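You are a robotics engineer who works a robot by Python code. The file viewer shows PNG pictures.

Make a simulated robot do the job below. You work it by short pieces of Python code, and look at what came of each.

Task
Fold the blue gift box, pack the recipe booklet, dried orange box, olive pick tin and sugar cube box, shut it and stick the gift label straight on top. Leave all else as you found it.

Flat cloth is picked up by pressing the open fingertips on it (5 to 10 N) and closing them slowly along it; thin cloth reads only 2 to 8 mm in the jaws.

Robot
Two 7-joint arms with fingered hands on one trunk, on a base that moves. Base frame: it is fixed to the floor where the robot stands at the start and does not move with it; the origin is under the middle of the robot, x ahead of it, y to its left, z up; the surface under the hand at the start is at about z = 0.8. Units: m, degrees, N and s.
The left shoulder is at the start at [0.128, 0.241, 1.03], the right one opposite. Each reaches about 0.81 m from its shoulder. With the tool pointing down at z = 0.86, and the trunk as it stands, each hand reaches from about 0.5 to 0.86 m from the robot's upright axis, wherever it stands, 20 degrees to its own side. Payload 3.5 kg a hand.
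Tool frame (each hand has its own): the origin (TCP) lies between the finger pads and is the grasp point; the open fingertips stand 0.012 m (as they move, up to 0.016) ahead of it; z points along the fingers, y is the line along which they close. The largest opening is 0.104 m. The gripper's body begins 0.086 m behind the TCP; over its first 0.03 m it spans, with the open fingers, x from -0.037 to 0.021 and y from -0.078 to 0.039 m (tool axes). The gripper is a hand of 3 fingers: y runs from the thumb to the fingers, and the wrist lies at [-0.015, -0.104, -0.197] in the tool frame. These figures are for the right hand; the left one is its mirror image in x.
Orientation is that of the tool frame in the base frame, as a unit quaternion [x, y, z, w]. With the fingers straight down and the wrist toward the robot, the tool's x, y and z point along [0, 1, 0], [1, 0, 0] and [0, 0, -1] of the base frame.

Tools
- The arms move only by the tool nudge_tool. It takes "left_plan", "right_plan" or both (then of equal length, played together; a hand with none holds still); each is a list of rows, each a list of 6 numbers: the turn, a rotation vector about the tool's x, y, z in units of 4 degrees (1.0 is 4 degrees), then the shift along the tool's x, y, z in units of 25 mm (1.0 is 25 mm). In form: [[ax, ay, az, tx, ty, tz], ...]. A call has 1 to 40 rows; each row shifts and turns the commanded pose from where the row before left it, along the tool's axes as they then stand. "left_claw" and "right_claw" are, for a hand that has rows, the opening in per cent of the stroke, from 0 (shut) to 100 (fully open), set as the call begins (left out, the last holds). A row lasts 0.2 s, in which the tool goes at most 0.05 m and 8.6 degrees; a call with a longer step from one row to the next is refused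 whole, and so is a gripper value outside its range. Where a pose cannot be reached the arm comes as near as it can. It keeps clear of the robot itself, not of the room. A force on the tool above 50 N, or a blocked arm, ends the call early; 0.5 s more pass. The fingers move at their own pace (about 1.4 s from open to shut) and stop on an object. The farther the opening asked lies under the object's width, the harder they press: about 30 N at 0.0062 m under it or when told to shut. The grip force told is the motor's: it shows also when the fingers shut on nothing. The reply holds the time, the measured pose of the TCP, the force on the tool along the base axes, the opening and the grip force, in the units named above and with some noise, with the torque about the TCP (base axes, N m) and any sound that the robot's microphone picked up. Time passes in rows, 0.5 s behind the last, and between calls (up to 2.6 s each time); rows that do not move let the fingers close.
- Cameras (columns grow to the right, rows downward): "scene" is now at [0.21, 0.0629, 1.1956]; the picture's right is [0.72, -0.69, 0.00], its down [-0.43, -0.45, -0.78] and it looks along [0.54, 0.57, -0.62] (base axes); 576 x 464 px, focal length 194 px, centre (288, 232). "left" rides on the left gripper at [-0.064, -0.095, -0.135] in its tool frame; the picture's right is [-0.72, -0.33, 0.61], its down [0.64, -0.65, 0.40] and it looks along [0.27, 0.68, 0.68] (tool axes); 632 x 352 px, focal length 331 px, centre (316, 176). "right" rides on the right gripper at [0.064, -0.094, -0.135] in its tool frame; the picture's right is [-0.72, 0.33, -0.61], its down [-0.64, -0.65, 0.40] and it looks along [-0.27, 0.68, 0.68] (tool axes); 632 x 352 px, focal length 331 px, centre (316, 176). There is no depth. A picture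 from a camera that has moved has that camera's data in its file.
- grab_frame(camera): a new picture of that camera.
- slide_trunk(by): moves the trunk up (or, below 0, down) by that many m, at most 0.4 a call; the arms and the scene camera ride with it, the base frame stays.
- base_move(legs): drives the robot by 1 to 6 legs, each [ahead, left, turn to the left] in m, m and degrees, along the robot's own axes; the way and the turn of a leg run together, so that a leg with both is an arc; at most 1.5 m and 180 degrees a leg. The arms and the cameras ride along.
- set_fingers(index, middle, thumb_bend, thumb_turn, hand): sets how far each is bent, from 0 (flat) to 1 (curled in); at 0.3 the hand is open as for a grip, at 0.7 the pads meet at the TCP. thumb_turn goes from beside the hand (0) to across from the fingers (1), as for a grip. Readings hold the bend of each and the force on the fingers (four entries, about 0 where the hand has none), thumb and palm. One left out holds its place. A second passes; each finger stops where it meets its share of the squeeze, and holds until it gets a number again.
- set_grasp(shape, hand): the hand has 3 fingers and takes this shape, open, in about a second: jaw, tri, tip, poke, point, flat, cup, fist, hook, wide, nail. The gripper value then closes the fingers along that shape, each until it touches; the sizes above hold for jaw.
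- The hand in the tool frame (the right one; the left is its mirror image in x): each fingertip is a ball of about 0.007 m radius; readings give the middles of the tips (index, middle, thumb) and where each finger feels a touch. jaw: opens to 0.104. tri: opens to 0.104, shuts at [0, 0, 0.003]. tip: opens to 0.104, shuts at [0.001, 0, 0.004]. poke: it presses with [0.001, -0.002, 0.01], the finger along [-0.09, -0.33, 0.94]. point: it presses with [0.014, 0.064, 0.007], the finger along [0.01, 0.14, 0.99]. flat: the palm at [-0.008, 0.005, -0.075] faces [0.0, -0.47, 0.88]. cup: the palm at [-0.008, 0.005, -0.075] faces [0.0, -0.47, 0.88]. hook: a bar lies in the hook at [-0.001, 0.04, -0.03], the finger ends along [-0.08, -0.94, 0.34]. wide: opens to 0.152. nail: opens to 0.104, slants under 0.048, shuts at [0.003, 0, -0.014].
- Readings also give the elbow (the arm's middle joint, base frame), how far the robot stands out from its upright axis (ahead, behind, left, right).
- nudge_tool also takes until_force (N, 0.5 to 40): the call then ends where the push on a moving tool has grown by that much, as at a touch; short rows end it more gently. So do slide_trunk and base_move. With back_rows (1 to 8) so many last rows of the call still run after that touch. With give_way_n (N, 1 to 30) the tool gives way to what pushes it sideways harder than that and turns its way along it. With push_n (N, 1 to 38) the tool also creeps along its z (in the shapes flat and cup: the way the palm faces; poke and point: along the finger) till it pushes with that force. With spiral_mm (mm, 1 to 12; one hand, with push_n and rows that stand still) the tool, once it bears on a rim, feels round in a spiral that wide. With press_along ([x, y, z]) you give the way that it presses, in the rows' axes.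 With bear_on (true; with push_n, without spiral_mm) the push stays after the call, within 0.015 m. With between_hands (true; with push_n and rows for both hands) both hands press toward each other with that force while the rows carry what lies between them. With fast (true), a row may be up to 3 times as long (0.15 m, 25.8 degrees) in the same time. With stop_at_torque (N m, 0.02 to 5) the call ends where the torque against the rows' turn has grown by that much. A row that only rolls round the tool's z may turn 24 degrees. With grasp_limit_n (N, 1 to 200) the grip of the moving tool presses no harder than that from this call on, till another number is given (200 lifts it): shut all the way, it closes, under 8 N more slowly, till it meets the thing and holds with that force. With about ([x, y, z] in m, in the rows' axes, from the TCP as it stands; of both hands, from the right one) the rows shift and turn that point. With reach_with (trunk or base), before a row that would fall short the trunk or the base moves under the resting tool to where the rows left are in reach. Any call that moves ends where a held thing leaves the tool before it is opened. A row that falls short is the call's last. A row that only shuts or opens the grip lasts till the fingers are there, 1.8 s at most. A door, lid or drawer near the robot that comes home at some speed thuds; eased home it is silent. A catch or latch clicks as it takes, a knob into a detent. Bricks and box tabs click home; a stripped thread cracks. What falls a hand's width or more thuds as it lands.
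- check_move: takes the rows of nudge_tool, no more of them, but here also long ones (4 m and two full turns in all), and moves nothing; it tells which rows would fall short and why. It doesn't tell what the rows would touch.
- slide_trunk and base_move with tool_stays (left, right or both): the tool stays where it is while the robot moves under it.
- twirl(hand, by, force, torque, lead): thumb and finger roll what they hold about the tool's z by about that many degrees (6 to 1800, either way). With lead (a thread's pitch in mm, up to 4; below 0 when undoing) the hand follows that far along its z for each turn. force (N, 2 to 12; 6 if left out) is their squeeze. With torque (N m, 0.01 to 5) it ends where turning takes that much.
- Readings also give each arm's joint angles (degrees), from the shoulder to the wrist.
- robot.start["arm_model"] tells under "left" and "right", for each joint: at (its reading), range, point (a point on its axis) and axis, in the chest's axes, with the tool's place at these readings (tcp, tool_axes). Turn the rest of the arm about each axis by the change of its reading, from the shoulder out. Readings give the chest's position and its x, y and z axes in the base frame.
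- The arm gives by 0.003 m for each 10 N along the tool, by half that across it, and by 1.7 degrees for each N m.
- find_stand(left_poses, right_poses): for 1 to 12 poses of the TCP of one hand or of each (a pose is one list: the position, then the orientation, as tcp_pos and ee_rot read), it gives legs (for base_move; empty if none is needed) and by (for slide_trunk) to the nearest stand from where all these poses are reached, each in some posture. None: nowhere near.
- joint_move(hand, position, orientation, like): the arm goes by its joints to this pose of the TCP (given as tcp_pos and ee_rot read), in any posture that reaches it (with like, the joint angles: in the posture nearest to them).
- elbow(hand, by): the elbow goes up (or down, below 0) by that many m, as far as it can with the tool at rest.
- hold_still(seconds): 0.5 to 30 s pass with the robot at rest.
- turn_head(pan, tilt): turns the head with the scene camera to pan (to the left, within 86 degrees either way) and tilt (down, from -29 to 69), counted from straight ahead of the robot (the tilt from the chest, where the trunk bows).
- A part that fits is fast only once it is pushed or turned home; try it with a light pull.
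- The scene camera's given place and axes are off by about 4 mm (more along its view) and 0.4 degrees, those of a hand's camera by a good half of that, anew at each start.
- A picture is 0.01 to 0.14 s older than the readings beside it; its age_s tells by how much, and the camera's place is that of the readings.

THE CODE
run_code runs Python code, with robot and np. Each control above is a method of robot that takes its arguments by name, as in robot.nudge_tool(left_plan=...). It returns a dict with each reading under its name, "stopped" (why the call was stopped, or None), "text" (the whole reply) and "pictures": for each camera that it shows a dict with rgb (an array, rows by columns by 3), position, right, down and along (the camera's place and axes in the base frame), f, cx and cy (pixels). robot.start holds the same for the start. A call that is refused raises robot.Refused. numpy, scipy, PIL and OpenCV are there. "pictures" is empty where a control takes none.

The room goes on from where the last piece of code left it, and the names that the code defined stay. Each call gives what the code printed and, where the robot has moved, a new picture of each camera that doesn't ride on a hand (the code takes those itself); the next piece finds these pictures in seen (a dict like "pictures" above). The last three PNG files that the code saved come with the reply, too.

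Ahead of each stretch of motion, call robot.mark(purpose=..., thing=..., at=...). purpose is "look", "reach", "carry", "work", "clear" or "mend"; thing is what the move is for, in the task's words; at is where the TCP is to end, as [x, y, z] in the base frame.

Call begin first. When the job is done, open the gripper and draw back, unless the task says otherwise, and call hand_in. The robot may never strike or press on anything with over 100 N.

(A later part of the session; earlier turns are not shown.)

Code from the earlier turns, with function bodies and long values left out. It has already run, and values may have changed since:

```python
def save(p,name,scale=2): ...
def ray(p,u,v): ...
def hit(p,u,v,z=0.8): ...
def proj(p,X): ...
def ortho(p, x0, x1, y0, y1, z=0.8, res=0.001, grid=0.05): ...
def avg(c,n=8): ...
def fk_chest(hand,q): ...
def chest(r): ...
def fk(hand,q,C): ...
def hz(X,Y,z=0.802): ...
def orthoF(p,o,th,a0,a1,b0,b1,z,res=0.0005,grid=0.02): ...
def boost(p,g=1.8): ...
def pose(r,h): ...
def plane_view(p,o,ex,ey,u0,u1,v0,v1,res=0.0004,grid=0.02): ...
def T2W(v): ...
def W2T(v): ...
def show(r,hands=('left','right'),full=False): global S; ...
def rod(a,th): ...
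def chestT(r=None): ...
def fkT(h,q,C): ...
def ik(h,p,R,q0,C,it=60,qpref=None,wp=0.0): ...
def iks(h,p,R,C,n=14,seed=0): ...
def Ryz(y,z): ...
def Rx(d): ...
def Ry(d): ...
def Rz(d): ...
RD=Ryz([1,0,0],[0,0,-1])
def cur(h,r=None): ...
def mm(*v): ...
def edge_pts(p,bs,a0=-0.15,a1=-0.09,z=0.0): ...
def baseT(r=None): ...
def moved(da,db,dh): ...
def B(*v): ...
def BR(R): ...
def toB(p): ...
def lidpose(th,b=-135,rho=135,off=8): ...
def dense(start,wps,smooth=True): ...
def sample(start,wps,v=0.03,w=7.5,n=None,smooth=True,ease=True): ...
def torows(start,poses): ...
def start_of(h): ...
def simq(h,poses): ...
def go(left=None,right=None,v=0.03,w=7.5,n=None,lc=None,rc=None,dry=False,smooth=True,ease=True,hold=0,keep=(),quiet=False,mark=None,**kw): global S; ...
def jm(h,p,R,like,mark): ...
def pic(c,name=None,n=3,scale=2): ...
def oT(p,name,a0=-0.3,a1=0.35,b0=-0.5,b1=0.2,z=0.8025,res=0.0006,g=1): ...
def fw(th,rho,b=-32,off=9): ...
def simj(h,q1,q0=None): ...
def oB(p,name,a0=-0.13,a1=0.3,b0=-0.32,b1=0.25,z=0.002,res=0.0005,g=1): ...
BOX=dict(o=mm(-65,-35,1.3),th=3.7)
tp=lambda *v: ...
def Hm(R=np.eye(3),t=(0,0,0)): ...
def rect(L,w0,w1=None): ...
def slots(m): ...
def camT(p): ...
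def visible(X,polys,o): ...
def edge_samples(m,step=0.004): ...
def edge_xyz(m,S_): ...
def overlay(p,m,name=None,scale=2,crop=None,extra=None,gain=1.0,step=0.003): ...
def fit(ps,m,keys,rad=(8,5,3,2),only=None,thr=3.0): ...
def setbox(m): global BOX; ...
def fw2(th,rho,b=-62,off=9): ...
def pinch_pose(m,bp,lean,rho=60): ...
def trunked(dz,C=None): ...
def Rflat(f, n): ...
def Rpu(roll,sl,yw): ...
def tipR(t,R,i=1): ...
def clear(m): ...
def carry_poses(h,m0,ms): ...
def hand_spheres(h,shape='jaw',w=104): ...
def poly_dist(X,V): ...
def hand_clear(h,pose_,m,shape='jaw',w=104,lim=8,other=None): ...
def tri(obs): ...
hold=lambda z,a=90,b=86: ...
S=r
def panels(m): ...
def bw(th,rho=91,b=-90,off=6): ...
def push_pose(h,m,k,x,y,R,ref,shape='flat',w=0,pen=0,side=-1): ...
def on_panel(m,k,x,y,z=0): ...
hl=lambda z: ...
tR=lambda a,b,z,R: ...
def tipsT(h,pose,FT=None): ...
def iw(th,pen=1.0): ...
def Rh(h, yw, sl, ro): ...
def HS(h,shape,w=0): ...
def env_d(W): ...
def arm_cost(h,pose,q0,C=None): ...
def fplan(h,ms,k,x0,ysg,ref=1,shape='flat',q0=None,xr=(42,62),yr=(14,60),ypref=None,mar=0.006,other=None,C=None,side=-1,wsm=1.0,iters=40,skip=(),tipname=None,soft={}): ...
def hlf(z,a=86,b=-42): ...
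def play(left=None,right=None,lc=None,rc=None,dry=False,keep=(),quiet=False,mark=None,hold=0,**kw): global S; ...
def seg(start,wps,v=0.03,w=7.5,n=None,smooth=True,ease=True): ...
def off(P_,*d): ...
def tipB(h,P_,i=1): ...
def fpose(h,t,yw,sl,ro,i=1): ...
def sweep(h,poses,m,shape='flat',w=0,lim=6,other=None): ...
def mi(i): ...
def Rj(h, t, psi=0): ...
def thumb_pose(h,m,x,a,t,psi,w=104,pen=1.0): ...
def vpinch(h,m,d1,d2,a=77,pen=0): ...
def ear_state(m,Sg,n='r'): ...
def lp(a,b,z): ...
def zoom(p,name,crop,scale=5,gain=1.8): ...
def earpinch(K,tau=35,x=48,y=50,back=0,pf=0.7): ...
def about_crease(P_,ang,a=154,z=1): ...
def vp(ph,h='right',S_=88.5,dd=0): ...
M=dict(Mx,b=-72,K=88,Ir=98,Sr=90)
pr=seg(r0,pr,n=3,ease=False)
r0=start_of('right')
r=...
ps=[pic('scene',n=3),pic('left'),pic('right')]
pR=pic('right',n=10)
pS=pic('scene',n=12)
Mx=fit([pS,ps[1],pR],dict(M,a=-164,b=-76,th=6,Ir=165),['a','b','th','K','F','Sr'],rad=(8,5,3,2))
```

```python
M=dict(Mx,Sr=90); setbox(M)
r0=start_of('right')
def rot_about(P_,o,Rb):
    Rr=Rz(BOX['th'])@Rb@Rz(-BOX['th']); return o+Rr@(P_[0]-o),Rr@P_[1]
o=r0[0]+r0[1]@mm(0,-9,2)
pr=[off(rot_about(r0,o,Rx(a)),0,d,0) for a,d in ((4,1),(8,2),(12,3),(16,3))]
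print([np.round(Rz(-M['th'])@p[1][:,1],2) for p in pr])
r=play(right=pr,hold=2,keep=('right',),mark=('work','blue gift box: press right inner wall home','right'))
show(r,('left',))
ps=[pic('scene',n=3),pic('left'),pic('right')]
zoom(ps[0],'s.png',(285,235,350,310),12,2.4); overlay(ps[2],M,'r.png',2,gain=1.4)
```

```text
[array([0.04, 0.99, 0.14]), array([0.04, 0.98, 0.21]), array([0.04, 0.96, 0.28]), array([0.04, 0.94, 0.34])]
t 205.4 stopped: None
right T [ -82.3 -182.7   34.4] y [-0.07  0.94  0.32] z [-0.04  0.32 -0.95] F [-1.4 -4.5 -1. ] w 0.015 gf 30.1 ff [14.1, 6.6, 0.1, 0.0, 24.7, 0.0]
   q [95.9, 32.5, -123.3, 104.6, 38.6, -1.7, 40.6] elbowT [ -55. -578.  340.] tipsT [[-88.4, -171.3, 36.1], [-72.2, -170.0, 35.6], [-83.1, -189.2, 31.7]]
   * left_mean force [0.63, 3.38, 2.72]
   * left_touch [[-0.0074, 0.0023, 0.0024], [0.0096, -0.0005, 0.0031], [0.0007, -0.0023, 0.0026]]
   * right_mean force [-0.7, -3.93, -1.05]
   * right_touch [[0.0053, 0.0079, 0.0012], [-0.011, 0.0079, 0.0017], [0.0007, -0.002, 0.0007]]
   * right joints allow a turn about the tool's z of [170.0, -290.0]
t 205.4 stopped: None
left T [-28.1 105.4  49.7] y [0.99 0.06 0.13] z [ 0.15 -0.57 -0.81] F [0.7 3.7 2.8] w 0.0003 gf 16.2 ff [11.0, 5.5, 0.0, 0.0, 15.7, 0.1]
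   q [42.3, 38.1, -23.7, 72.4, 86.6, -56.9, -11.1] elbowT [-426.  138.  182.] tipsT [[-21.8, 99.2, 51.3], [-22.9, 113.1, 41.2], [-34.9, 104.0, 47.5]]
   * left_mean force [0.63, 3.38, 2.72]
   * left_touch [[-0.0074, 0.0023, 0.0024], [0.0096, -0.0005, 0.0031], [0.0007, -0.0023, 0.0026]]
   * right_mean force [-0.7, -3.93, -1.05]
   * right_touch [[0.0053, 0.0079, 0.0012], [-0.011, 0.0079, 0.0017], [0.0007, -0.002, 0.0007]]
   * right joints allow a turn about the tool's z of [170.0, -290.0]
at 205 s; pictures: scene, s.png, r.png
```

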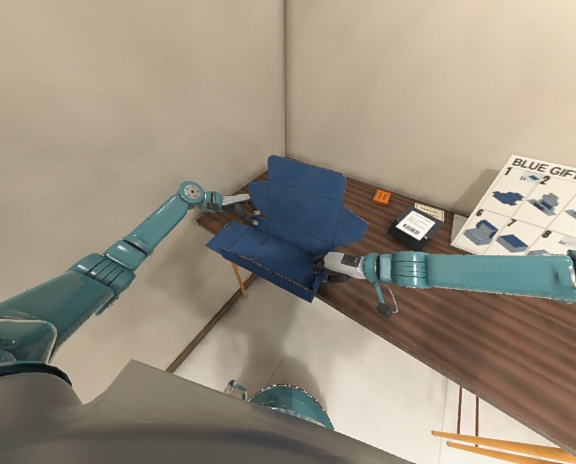

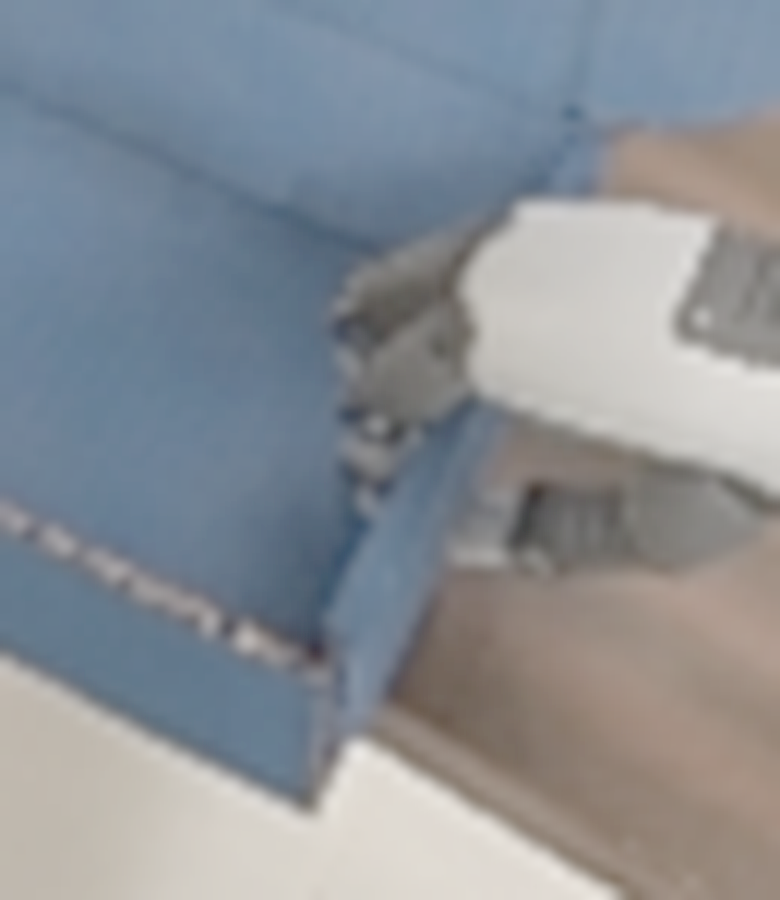

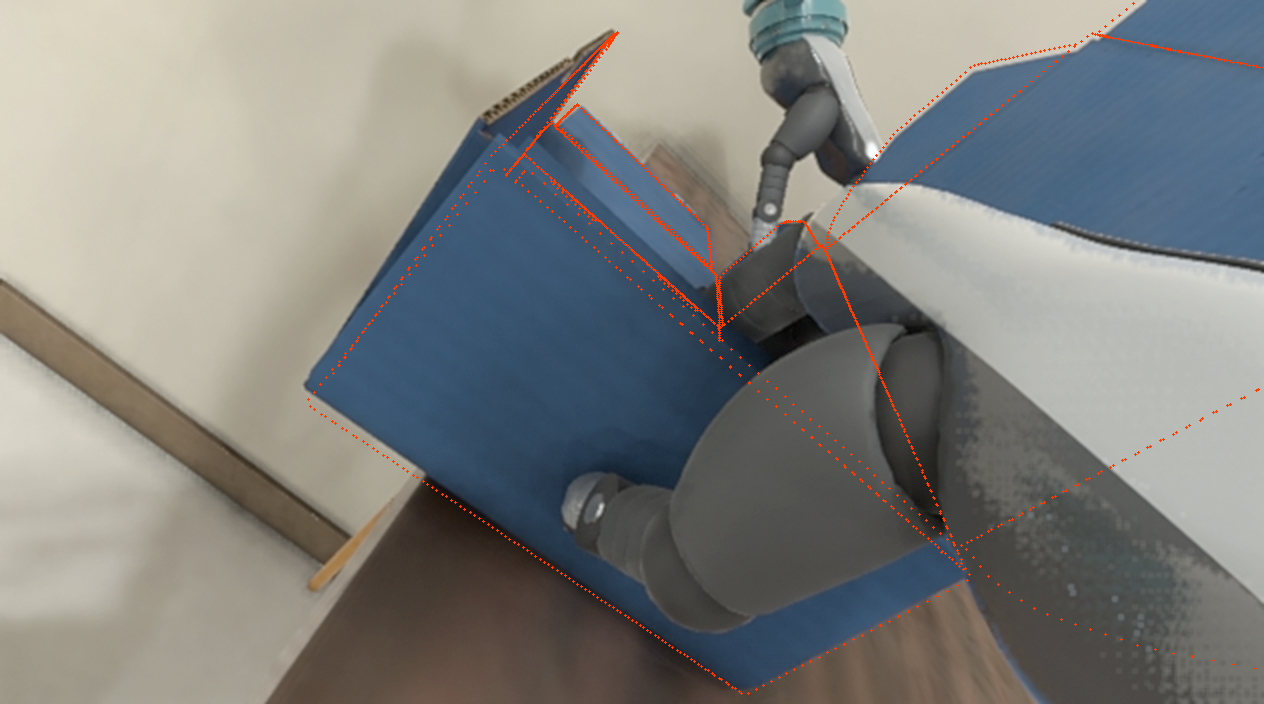

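```python
r0=start_of('right')
o=r0[0]+r0[1]@mm(0,3,2)
pr=[off(rot_about(r0,o,Rx(-a)),0,d,z) for a,d,z in ((5,-1.5,0),(10,-3,-1),(15,-4,-3),(20,-4,-5),(22,-4,-7))]
r=play(right=pr,hold=2,keep=('right',),mark=('work','blue gift box: press right inner wall down','right'))
show(r,('left',))
ps=[pic('scene',n=3),pic('left'),pic('right')]
zoom(ps[0],'s.png',(285,235,350,310),12,2.4); overlay(ps[2],M,'r.png',2,gain=1.4)
print([l for l in r['text'].split('\n') if 'sound' in l or 'click' in l or 'heard' in l])
```

```text
t 206.9 stopped: None
right T [ -82.5 -184.4   31.7] y [-0.08  1.   -0.04] z [ 0.   -0.04 -1.  ] F [-0.   2.5  3.1] w 0.0119 gf 30.4 ff [18.5, 9.8, 0.0, 0.0, 22.7, 0.0]
   q [119.5, 5.6, -147.4, 101.5, 57.1, 0.5, 52.3] elbowT [ -73. -446.  458.] tipsT [[-84.0, -175.7, 28.3], [-72.6, -173.7, 28.9], [-80.5, -193.0, 30.8]]
   * left_mean force [0.5, 0.07, 3.98]
   * left_touch [[-0.0077, 0.0022, 0.0031], [0.0098, -0.0011, 0.0029], [0.0011, -0.0023, 0.004]]
   * right_mean force [-0.52, 2.61, 3.19]
   * right_touch [[0.001, 0.0059, 0.0022], [-0.0108, 0.007, 0.0023], [-0.0016, -0.0046, 0.0009]]
   * right joints allow a turn about the tool's z of [0.0, 0.0]
t 206.9 stopped: None
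left T [-27.6 102.4  49.9] y [0.99 0.06 0.13] z [ 0.14 -0.57 -0.81] F [0.9 0.2 4.3] w 0.0003 gf 16.2 ff [10.2, 5.9, 0.1, 0.1, 15.5, 0.0]
   q [42.3, 38.0, -23.8, 72.5, 86.7, -56.9, -11.0] elbowT [-429.  140.  183.] tipsT [[-21.4, 96.1, 51.6], [-22.4, 110.0, 41.4], [-34.5, 101.0, 47.7]]
   * left_mean force [0.5, 0.07, 3.98]
   * left_touch [[-0.0077, 0.0022, 0.0031], [0.0098, -0.0011, 0.0029], [0.0011, -0.0023, 0.004]]
   * right_mean force [-0.52, 2.61, 3.19]
   * right_touch [[0.001, 0.0059, 0.0022], [-0.0108, 0.007, 0.0023], [-0.0016, -0.0046, 0.0009]]
   * right joints allow a turn about the tool's z of [0.0, 0.0]
[]
at 207 s; pictures: scene, s.png, r.png
```

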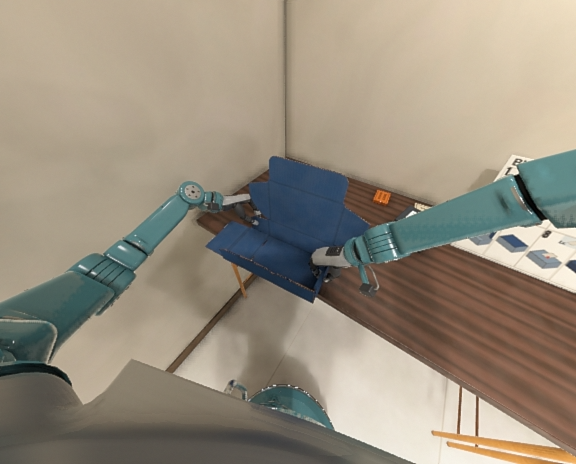

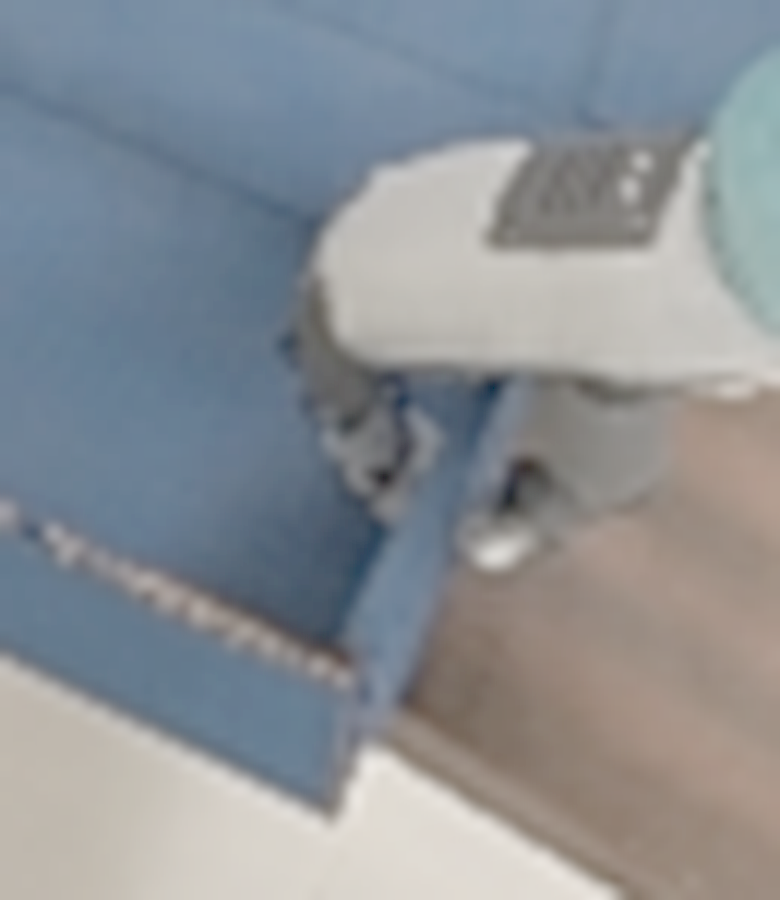

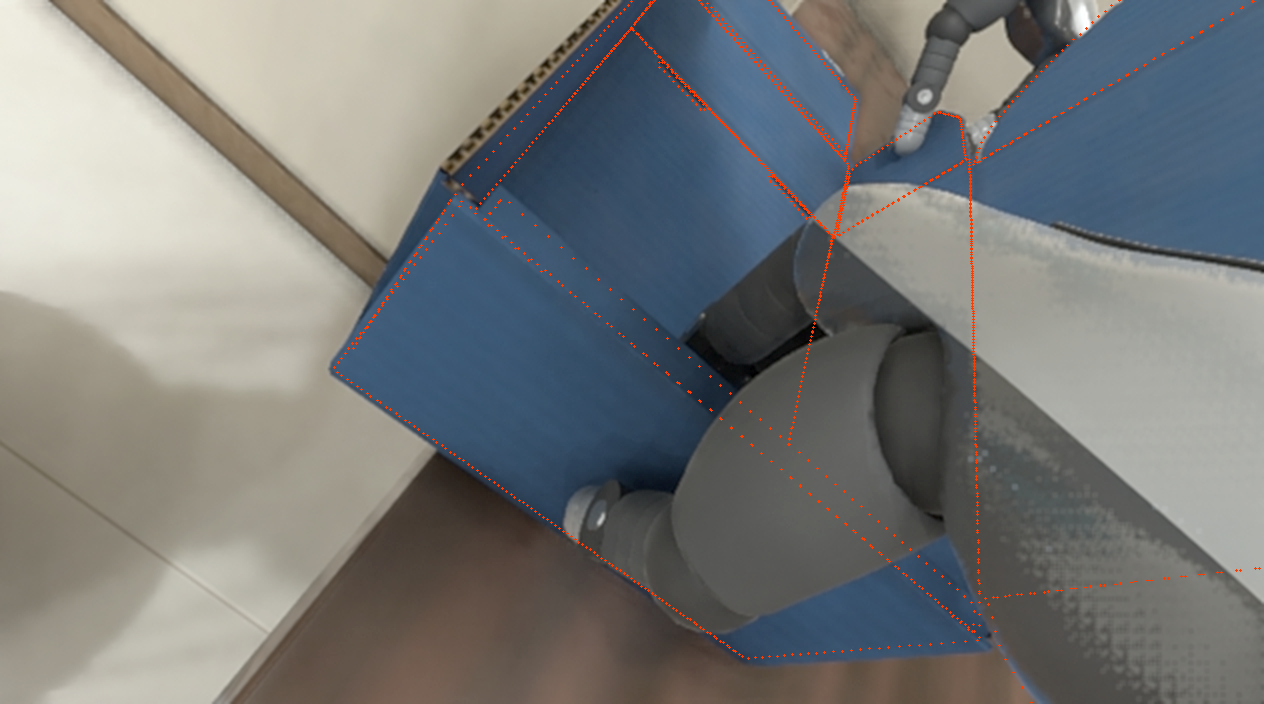

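```python
print(r['text']); print([k for k in robot.start.keys()])
pR=pic('right',n=10); zoom(pR,'r.png',(190,60,330,170),9,1.8)
```

```text
time_s: 206.9
left_tcp_pos: [0.2713, 0.6144, 0.8499]
left_ee_rot: [0.645, 0.699, -0.153, 0.269]
left_ft_force: [0.9, 0.3, 4.3]
left_mean force: [0.5, 0.07, 3.98]
left_torque: [0.02, 0.01, 0.03]
left_gripper_width: 0.0003
left_gripper_force: 16.2
left_shape: jaw
left_bend: [0.7, 0.71, 0.69, 1.0]
left_finger forces: [10.2, 5.9, 0.1, 0.1, 15.5, 0.0]
left_fingertips: [[-0.0059, 0.006, 0.0031], [0.0113, 0.0045, 0.0033], [-0.0001, -0.0072, 0.0016]]
left_touch: [[-0.0077, 0.0022, 0.0031], [0.0098, -0.0011, 0.0029], [0.0011, -0.0023, 0.004]]
left_joint angles: [42.3, 38.0, -23.8, 72.5, 86.7, -56.9, -11.0]
left_elbow: [-0.1318, 0.6265, 0.9831]
right_tcp_pos: [0.2351, 0.3247, 0.8317]
right_ee_rot: [-0.072, 0.997, -0.019, 0.0]
right_ft_force: [-0.2, 2.5, 3.1]
right_mean force: [-0.52, 2.61, 3.19]
right_torque: [0.09, 0.01, 0.08]
right_gripper_width: 0.0119
right_gripper_force: 30.4
right_shape: jaw
right_bend: [0.7, 0.69, 0.65, 1.0]
right_finger forces: [18.5, 9.8, 0.0, 0.0, 22.7, 0.0]
right_fingertips: [[0.0008, 0.0089, 0.0031], [-0.0107, 0.0099, 0.0024], [-0.0013, -0.0087, 0.0012]]
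right_touch: [[0.001, 0.0059, 0.0022], [-0.0108, 0.007, 0.0023], [-0.0016, -0.0046, 0.0009]]
right_joint angles: [119.5, 5.6, -147.4, 101.5, 57.1, 0.5, 52.3]
right_elbow: [0.2618, 0.0641, 1.2576]
right joints allow a turn about the tool's z of: [0.0, 0.0]
trunk travel left (down, up): [-0.27, 0.484]
robot x, y, heading: [-0.1769, 0.1533, 23.6]
stands out: [0.646, 0.24, 0.49, 0.316]
chest position: [-0.126, 0.1732, 1.1763]
chest axes: [[0.9065, 0.3936, -0.1525], [-0.3983, 0.9173, 0.0], [0.1398, 0.0607, 0.9883]]
head pan, tilt: [15.0, 47.9]
['stopped', 'text', 'time_s', 'left_tcp_pos', 'left_ee_rot', 'left_ft_force', 'left_torque', 'left_gripper_width', 'left_gripper_force', 'left_shape', 'left_bend', 'left_finger forces', 'left_fingertips', 'left_joint angles', 'left_elbow', 'right_tcp_pos', 'right_ee_rot', 'right_ft_force', 'right_torque', 'right_gripper_width', 'right_gripper_force', 'right_shape', 'right_bend', 'right_finger forces', 'right_fingertips', 'right_joint angles', 'right_elbow', 'trunk travel left (down, up)', 'robot x, y, heading', 'stands out', 'chest position', 'chest axes', 'head pan, tilt', 'pictures', 'arm_model']
at 207 s; pictures: r.png
```

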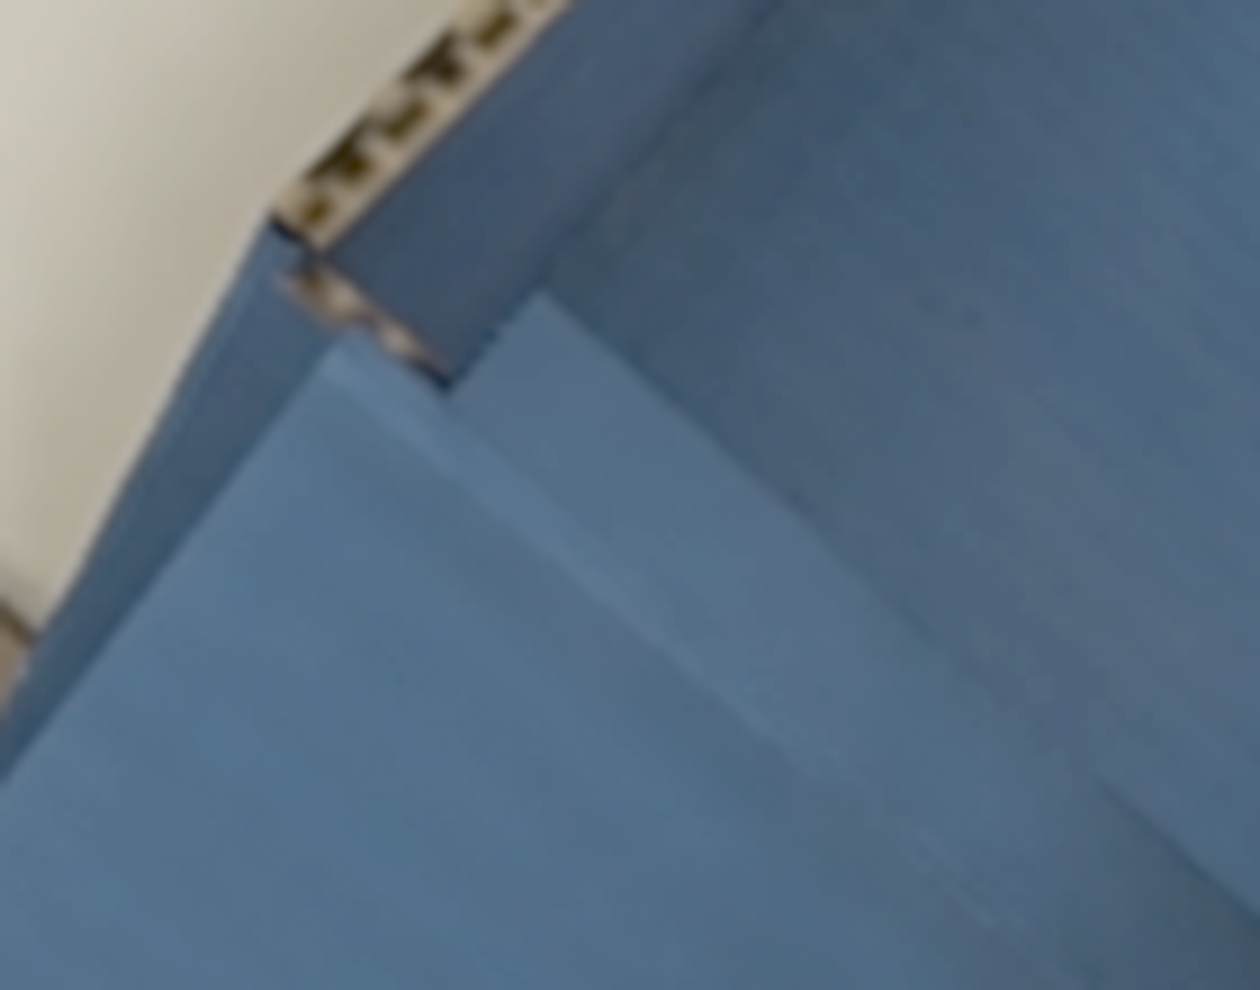

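```python
r0=start_of('right')
o=r0[0]+r0[1]@mm(0,0,2)
pr=[off(rot_about(r0,o,Rx(a)),0,0.5,z) for a,z in ((1,-3),(2,-6),(3,-9),(3,-12),(3,-15))]
r=play(right=pr,hold=2,until_force=22,keep=('right',),mark=('work','blue gift box: press right inner wall down','right'))
show(r,('left',)); print(r['right_fingertips'])
ps=[pic('scene',n=3),pic('left'),pic('right')]
zoom(ps[2],'r.png',(190,40,330,150),9,1.8)
```

```text
t 208.5 stopped: stopped in row 5 (right hand): the force on the tool changed by as much as was asked; the commanded pose now lies on the row's line, as far along as the tool got
right T [ -80.6 -184.3   31.6] y [-0.08  1.    0.01] z [-0.    0.01 -1.  ] F [ 1.3 -2.1  4.4] w 0.0114 gf 29.8 ff [15.4, 7.8, 0.0, 0.0, 25.0, 0.0]
   q [115.7, 10.8, -143.4, 101.8, 60.8, -1.8, 43.0] elbowT [ -66. -470.  444.] tipsT [[-84.0, -175.3, 30.0], [-70.3, -173.3, 30.1], [-79.3, -194.1, 30.9]]
   * left_touch [[-0.0069, 0.0023, 0.0032], [0.0102, -0.0015, 0.0026], [0.0008, -0.0021, 0.003]]
   * right_touch [[0.0026, 0.0051, 0.0024], [-0.0114, 0.0059, 0.0025], [-0.0005, -0.004, 0.001]]
   * right joints allow a turn about the tool's z of [170.0, 0.0]
   * heard click, click
   * stopped in row 5 (right hand) the force on the tool changed by as much as was asked; the commanded pose now lies on the row's line, as far along as the tool got
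t 208.5 stopped: stopped in row 5 (right hand): the force on the tool changed by as much as was asked; the commanded pose now lies on the row's line, as far along as the tool got
left T [-27.9 102.5  49.9] y [0.99 0.06 0.13] z [ 0.14 -0.57 -0.81] F [0.7 0.1 1.8] w 0.0003 gf 16.2 ff [9.7, 5.6, 0.0, 0.0, 15.0, 0.0]
   q [42.3, 37.8, -23.8, 71.8, 86.8, -57.0, -11.6] elbowT [-427.  137.  184.] tipsT [[-21.7, 96.3, 51.5], [-22.7, 110.2, 41.4], [-34.8, 101.1, 47.7]]
   * left_touch [[-0.0069, 0.0023, 0.0032], [0.0102, -0.0015, 0.0026], [0.0008, -0.0021, 0.003]]
   * right_touch [[0.0026, 0.0051, 0.0024], [-0.0114, 0.0059, 0.0025], [-0.0005, -0.004, 0.001]]
   * right joints allow a turn about the tool's z of [170.0, 0.0]
   * heard click, click
   * stopped in row 5 (right hand) the force on the tool changed by as much as was asked; the commanded pose now lies on the row's line, as far along as the tool got
[[0.0027, 0.0092, 0.0017], [-0.0111, 0.0101, 0.0016], [-0.0005, -0.0099, 0.0006]]
at 209 s; pictures: scene, r.png
```

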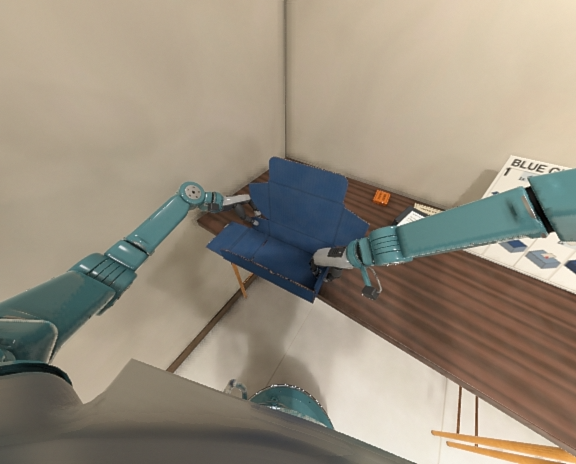

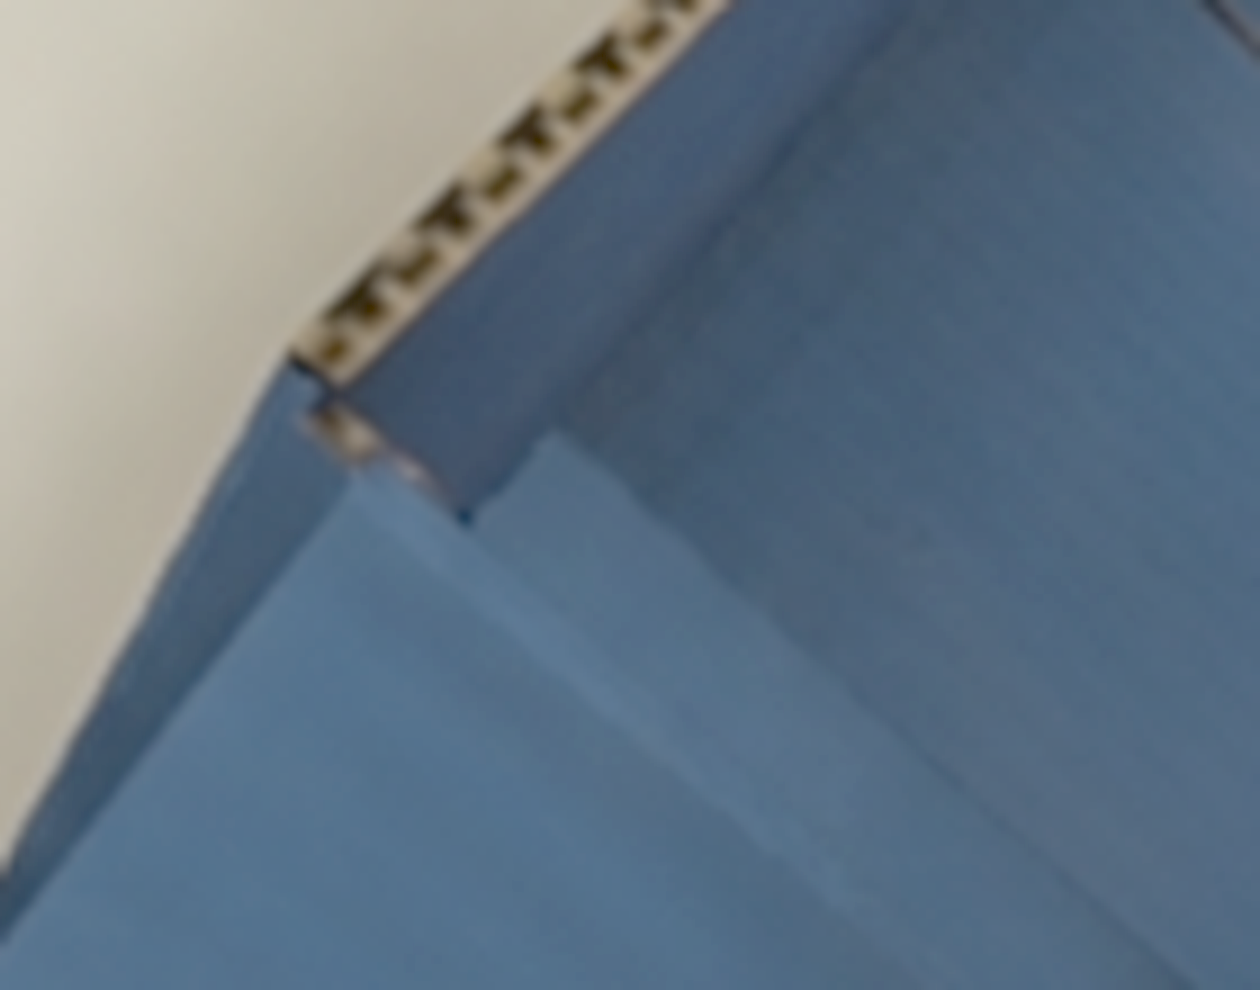

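```python
ps=[pic('scene',n=4),pic('left'),pic('right')]
M=fit(ps,dict(M,Ir=180,Sr=90,EFr=90,EKr=90),['a','b','th','K','F'],rad=(6,4,3,2)); setbox(M)
overlay(ps[0],M,'s.png',4,(200,130,500,420)); overlay(ps[1],M,'l.png',2,gain=1.4); overlay(ps[2],M,'r.png',2,gain=1.4)
l0=cur('left'); Rp=cur('right'); print(toB(l0[0]),toB(Rp[0]))
hb=toB(l0[0]); H=B(hb[0],116.5,0)
def fing_pose(e,eh,x=48,z=47,w=50,tau=35):
    m_=dict(M,EKl=e); R=BR(Rz(eh)@Rx(-tau)@RD); N,X,r_=HS('left','jaw',w); ref=mm(2.5,w/2+7,3.5); fm=np.char.startswith(N,'index')|np.char.startswith(N,'middle'); V=panels(m_)[0]['EKl']
    for d in np.arange(40,0,-0.5):
        t=on_panel(m_,'EKl',x,-z,-d)
        if (poly_dist(t+(X[fm]-ref)@R.T,V)-r_[fm]-0.001).min()<=0: break
    return t-R@ref,R
q=np.array(S['left_joint angles'])
for e in (15,30,45):
    P_=rot_about(l0,H,Rz(e)); q,er,pts=ik('left',*P_,q,chestT(),40); print(e,np.round(q),round(er,4),np.round(pts[3]*1000),np.round(pts[5]*1000),hand_clear('left',P_,dict(M,EKl=e),'jaw',2,10,('right',Rp,'jaw',10)))
for e,eh in ((45,45),(70,58),(90,68),(115,78),(135,86),(150,90)):
    P_=fing_pose(e,eh); q,er,pts=ik('left',*P_,q,chestT(),40); print(e,np.round(toB(P_[0])),np.round(q),round(er,4),np.round(pts[3]*1000),np.round(pts[5]*1000),hand_clear('left',P_,dict(M,EKl=e),'jaw',50,10,('right',Rp,'jaw',10)))
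```

```text
{'a': -164.7, 'b': -77.9, 'th': 6.2, 'K': 89.7, 'F': 86.8} n 1544 med 0.26
[155.26  164.702  48.6  ] [  72.204 -114.808   30.3  ]
15 [ 32.  43. -24.  90.  70. -44.  17.] 0.0 [-475.  146.  177.] [-197.  180.  187.] {'indextip-EKl': 0, 'middletip-EKl': 3, 'thumb-EKl': 8, 'thumbtip-EKl': -2}
30 [ 24.  42. -21. 103.  41. -45.  49.] 0.0 [-502.  133.  159.] [-224.  131.  187.] {'indextip-EKl': 0, 'middletip-EKl': 2, 'thumb-EKl': 8, 'thumbtip-EKl': -2}
45 [ 17.  33. -16. 112.  15. -56.  68.] 0.0 [-509.   90.  124.] [-237.   76.  187.] {'indextip-EKl': 0, 'middletip-EKl': 2, 'thumb-EKl': 8, 'thumbtip-EKl': -2}
45 [103. 133.  52.] [ 17.  32. -15. 117.  18. -67.  72.] 0.0 [-505.   86.  121.] [-240.   63.  207.] {'index-EKl': 8, 'indextip-EKl': 0, 'middletip-EKl': 0}
70 [ 95. 114.  53.] [ 15.  23. -18. 122.  -1. -77.  83.] 0.0 [-496.   43.   98.] [-241.    7.  207.] {'index-EKl': 9, 'indextip-EKl': 0, 'middletip-EKl': 2}
90 [94. 97. 53.] [ 16.  15. -23. 122. -15. -85.  90.] 0.0 [-479.    7.   86.] [-231.  -37.  207.] {'index-EKl': 10, 'indextip-EKl': 0, 'middletip-EKl': 5}
115 [99. 76. 53.] [ 18.   7. -27. 118. -28. -92.  96.] 0.0 [-455.  -32.   81.] [-210.  -83.  207.] {'indextip-EKl': 0, 'middletip-EKl': 8}
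135 [109.  60.  53.] [ 21.   0. -30. 112. -37. -96. 102.] 0.0 [-430.  -62.   84.] [-184. -116.  207.] {'index-EKl': 10, 'indextip-EKl': 0}
150 [118.  50.  52.] [ 23.  -3. -30. 107. -42. -98. 105.] 0.0 [-414.  -78.   89.] [-166. -133.  207.] {'index-EKl': 10, 'indextip-EKl': 0}
at 209 s; pictures: s.png, l.png, r.png
```

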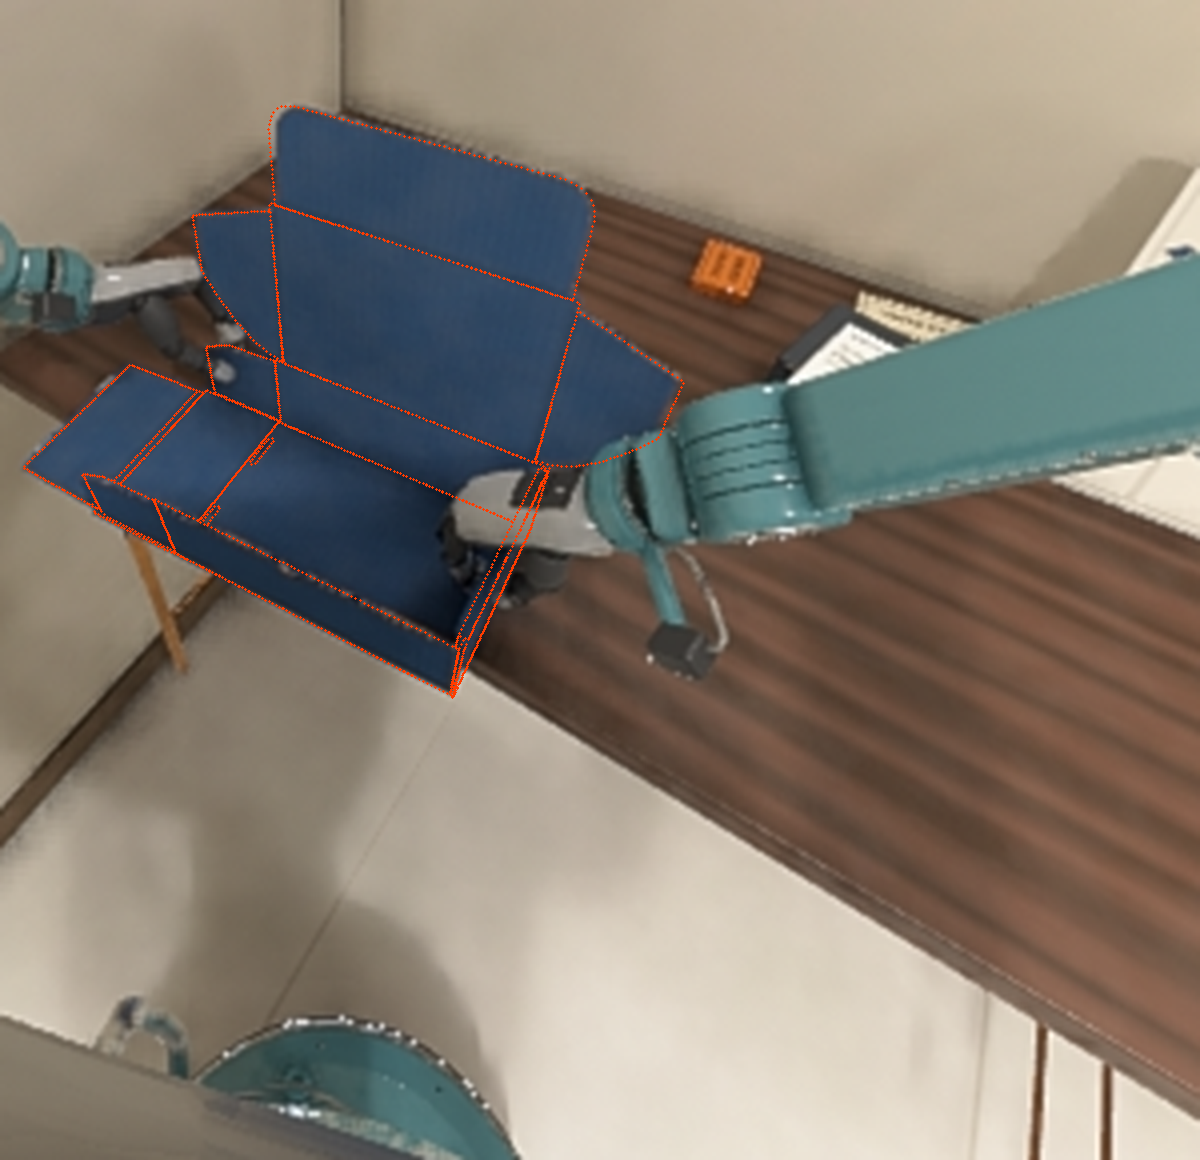

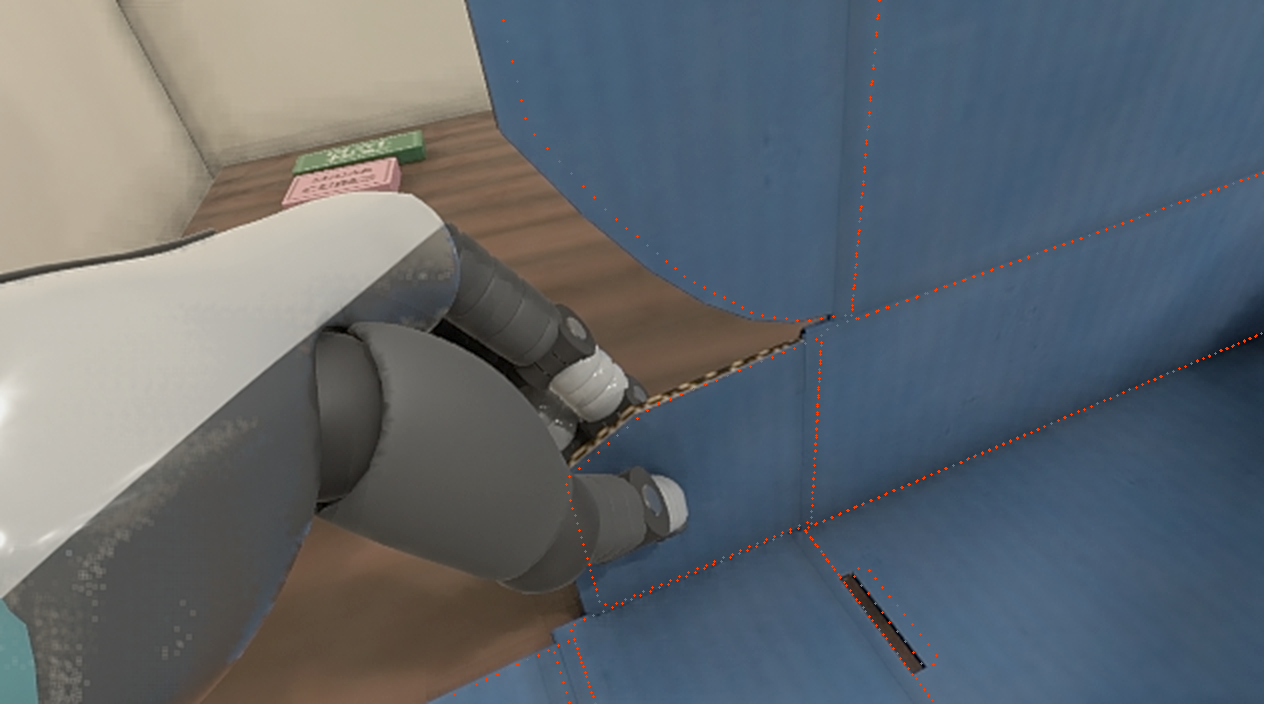

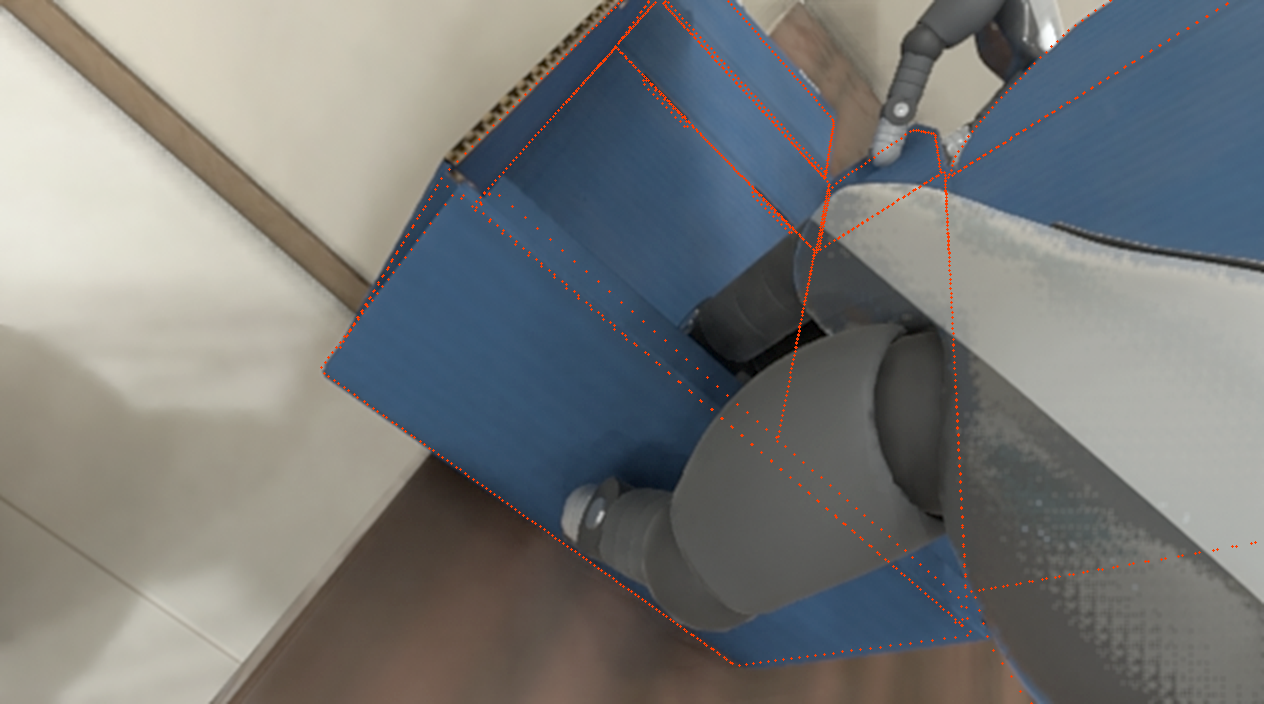

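```python
H=B(hb[0],118,0)
pl=[l0]+[off(rot_about(l0,H,Rz(e)),0,0,z) for e,z in ((4,-1),(10,-1),(17,0),(25,1),(33,1.5),(41,2))]
r=play(left=pl,right=[off(Rp,0,0,-3),off(Rp,0,0,-6)],keep=('left','right'),mark=('work','blue gift box: fold left back ear','left'))
ps=[pic('scene',n=3),pic('left'),pic('right')]
Mx=fit(ps,dict(M,EKl=40),['a','b','th','K','EKl'],rad=(8,5,3,2))
overlay(ps[0],Mx,'s.png',4,(200,130,500,420)); overlay(ps[1],Mx,'l.png',2,gain=1.4); overlay(ps[2],Mx,'r.png',2,gain=1.4)
```

```text
t 210.5 stopped: None
left T [-58.7  89.4  51.4] y [0.71 0.7  0.13] z [ 0.48 -0.34 -0.81] F [0.2 1.5 0. ] w 0.0004 gf 15.7 ff [9.1, 6.7, 0.0, 0.1, 14.6, 0.0]
   q [17.6, 33.5, -14.2, 110.1, 21.9, -53.9, 61.1] elbowT [-509.   95.  128.] tipsT [[-49.9, 88.8, 53.0], [-59.8, 98.6, 42.8], [-62.9, 83.8, 49.2]]
right T [ -81.5 -183.    31.1] y [-0.08  1.    0.01] z [ 0.    0.01 -1.  ] F [ 2.  -3.4 16.8] w 0.0113 gf 29.8 ff [15.9, 8.3, 0.0, 0.0, 27.4, 0.1]
   q [115.0, 11.4, -142.7, 101.7, 60.3, -2.3, 42.6] elbowT [ -64. -474.  439.] tipsT [[-84.9, -174.0, 29.5], [-71.2, -172.1, 29.7], [-79.8, -191.0, 29.8]]
   * left_touch [[-0.0061, 0.0012, 0.0023], [0.0105, -0.0002, 0.0027], [0.001, -0.0019, 0.0028]]
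   * right_touch [[0.0028, 0.0054, 0.0015], [-0.0115, 0.0063, 0.0012], [-0.0005, -0.005, 0.001]]
   * left joints allow a turn about the tool's z of [40.0, -80.0]
   * right joints allow a turn about the tool's z of [170.0, 0.0]
{'a': -165.5, 'b': -76.1, 'th': 6.1, 'K': 89.6, 'EKl': 38.8} n 1373 med 0.25
at 211 s; pictures: scene, s.png, l.png, r.png
```

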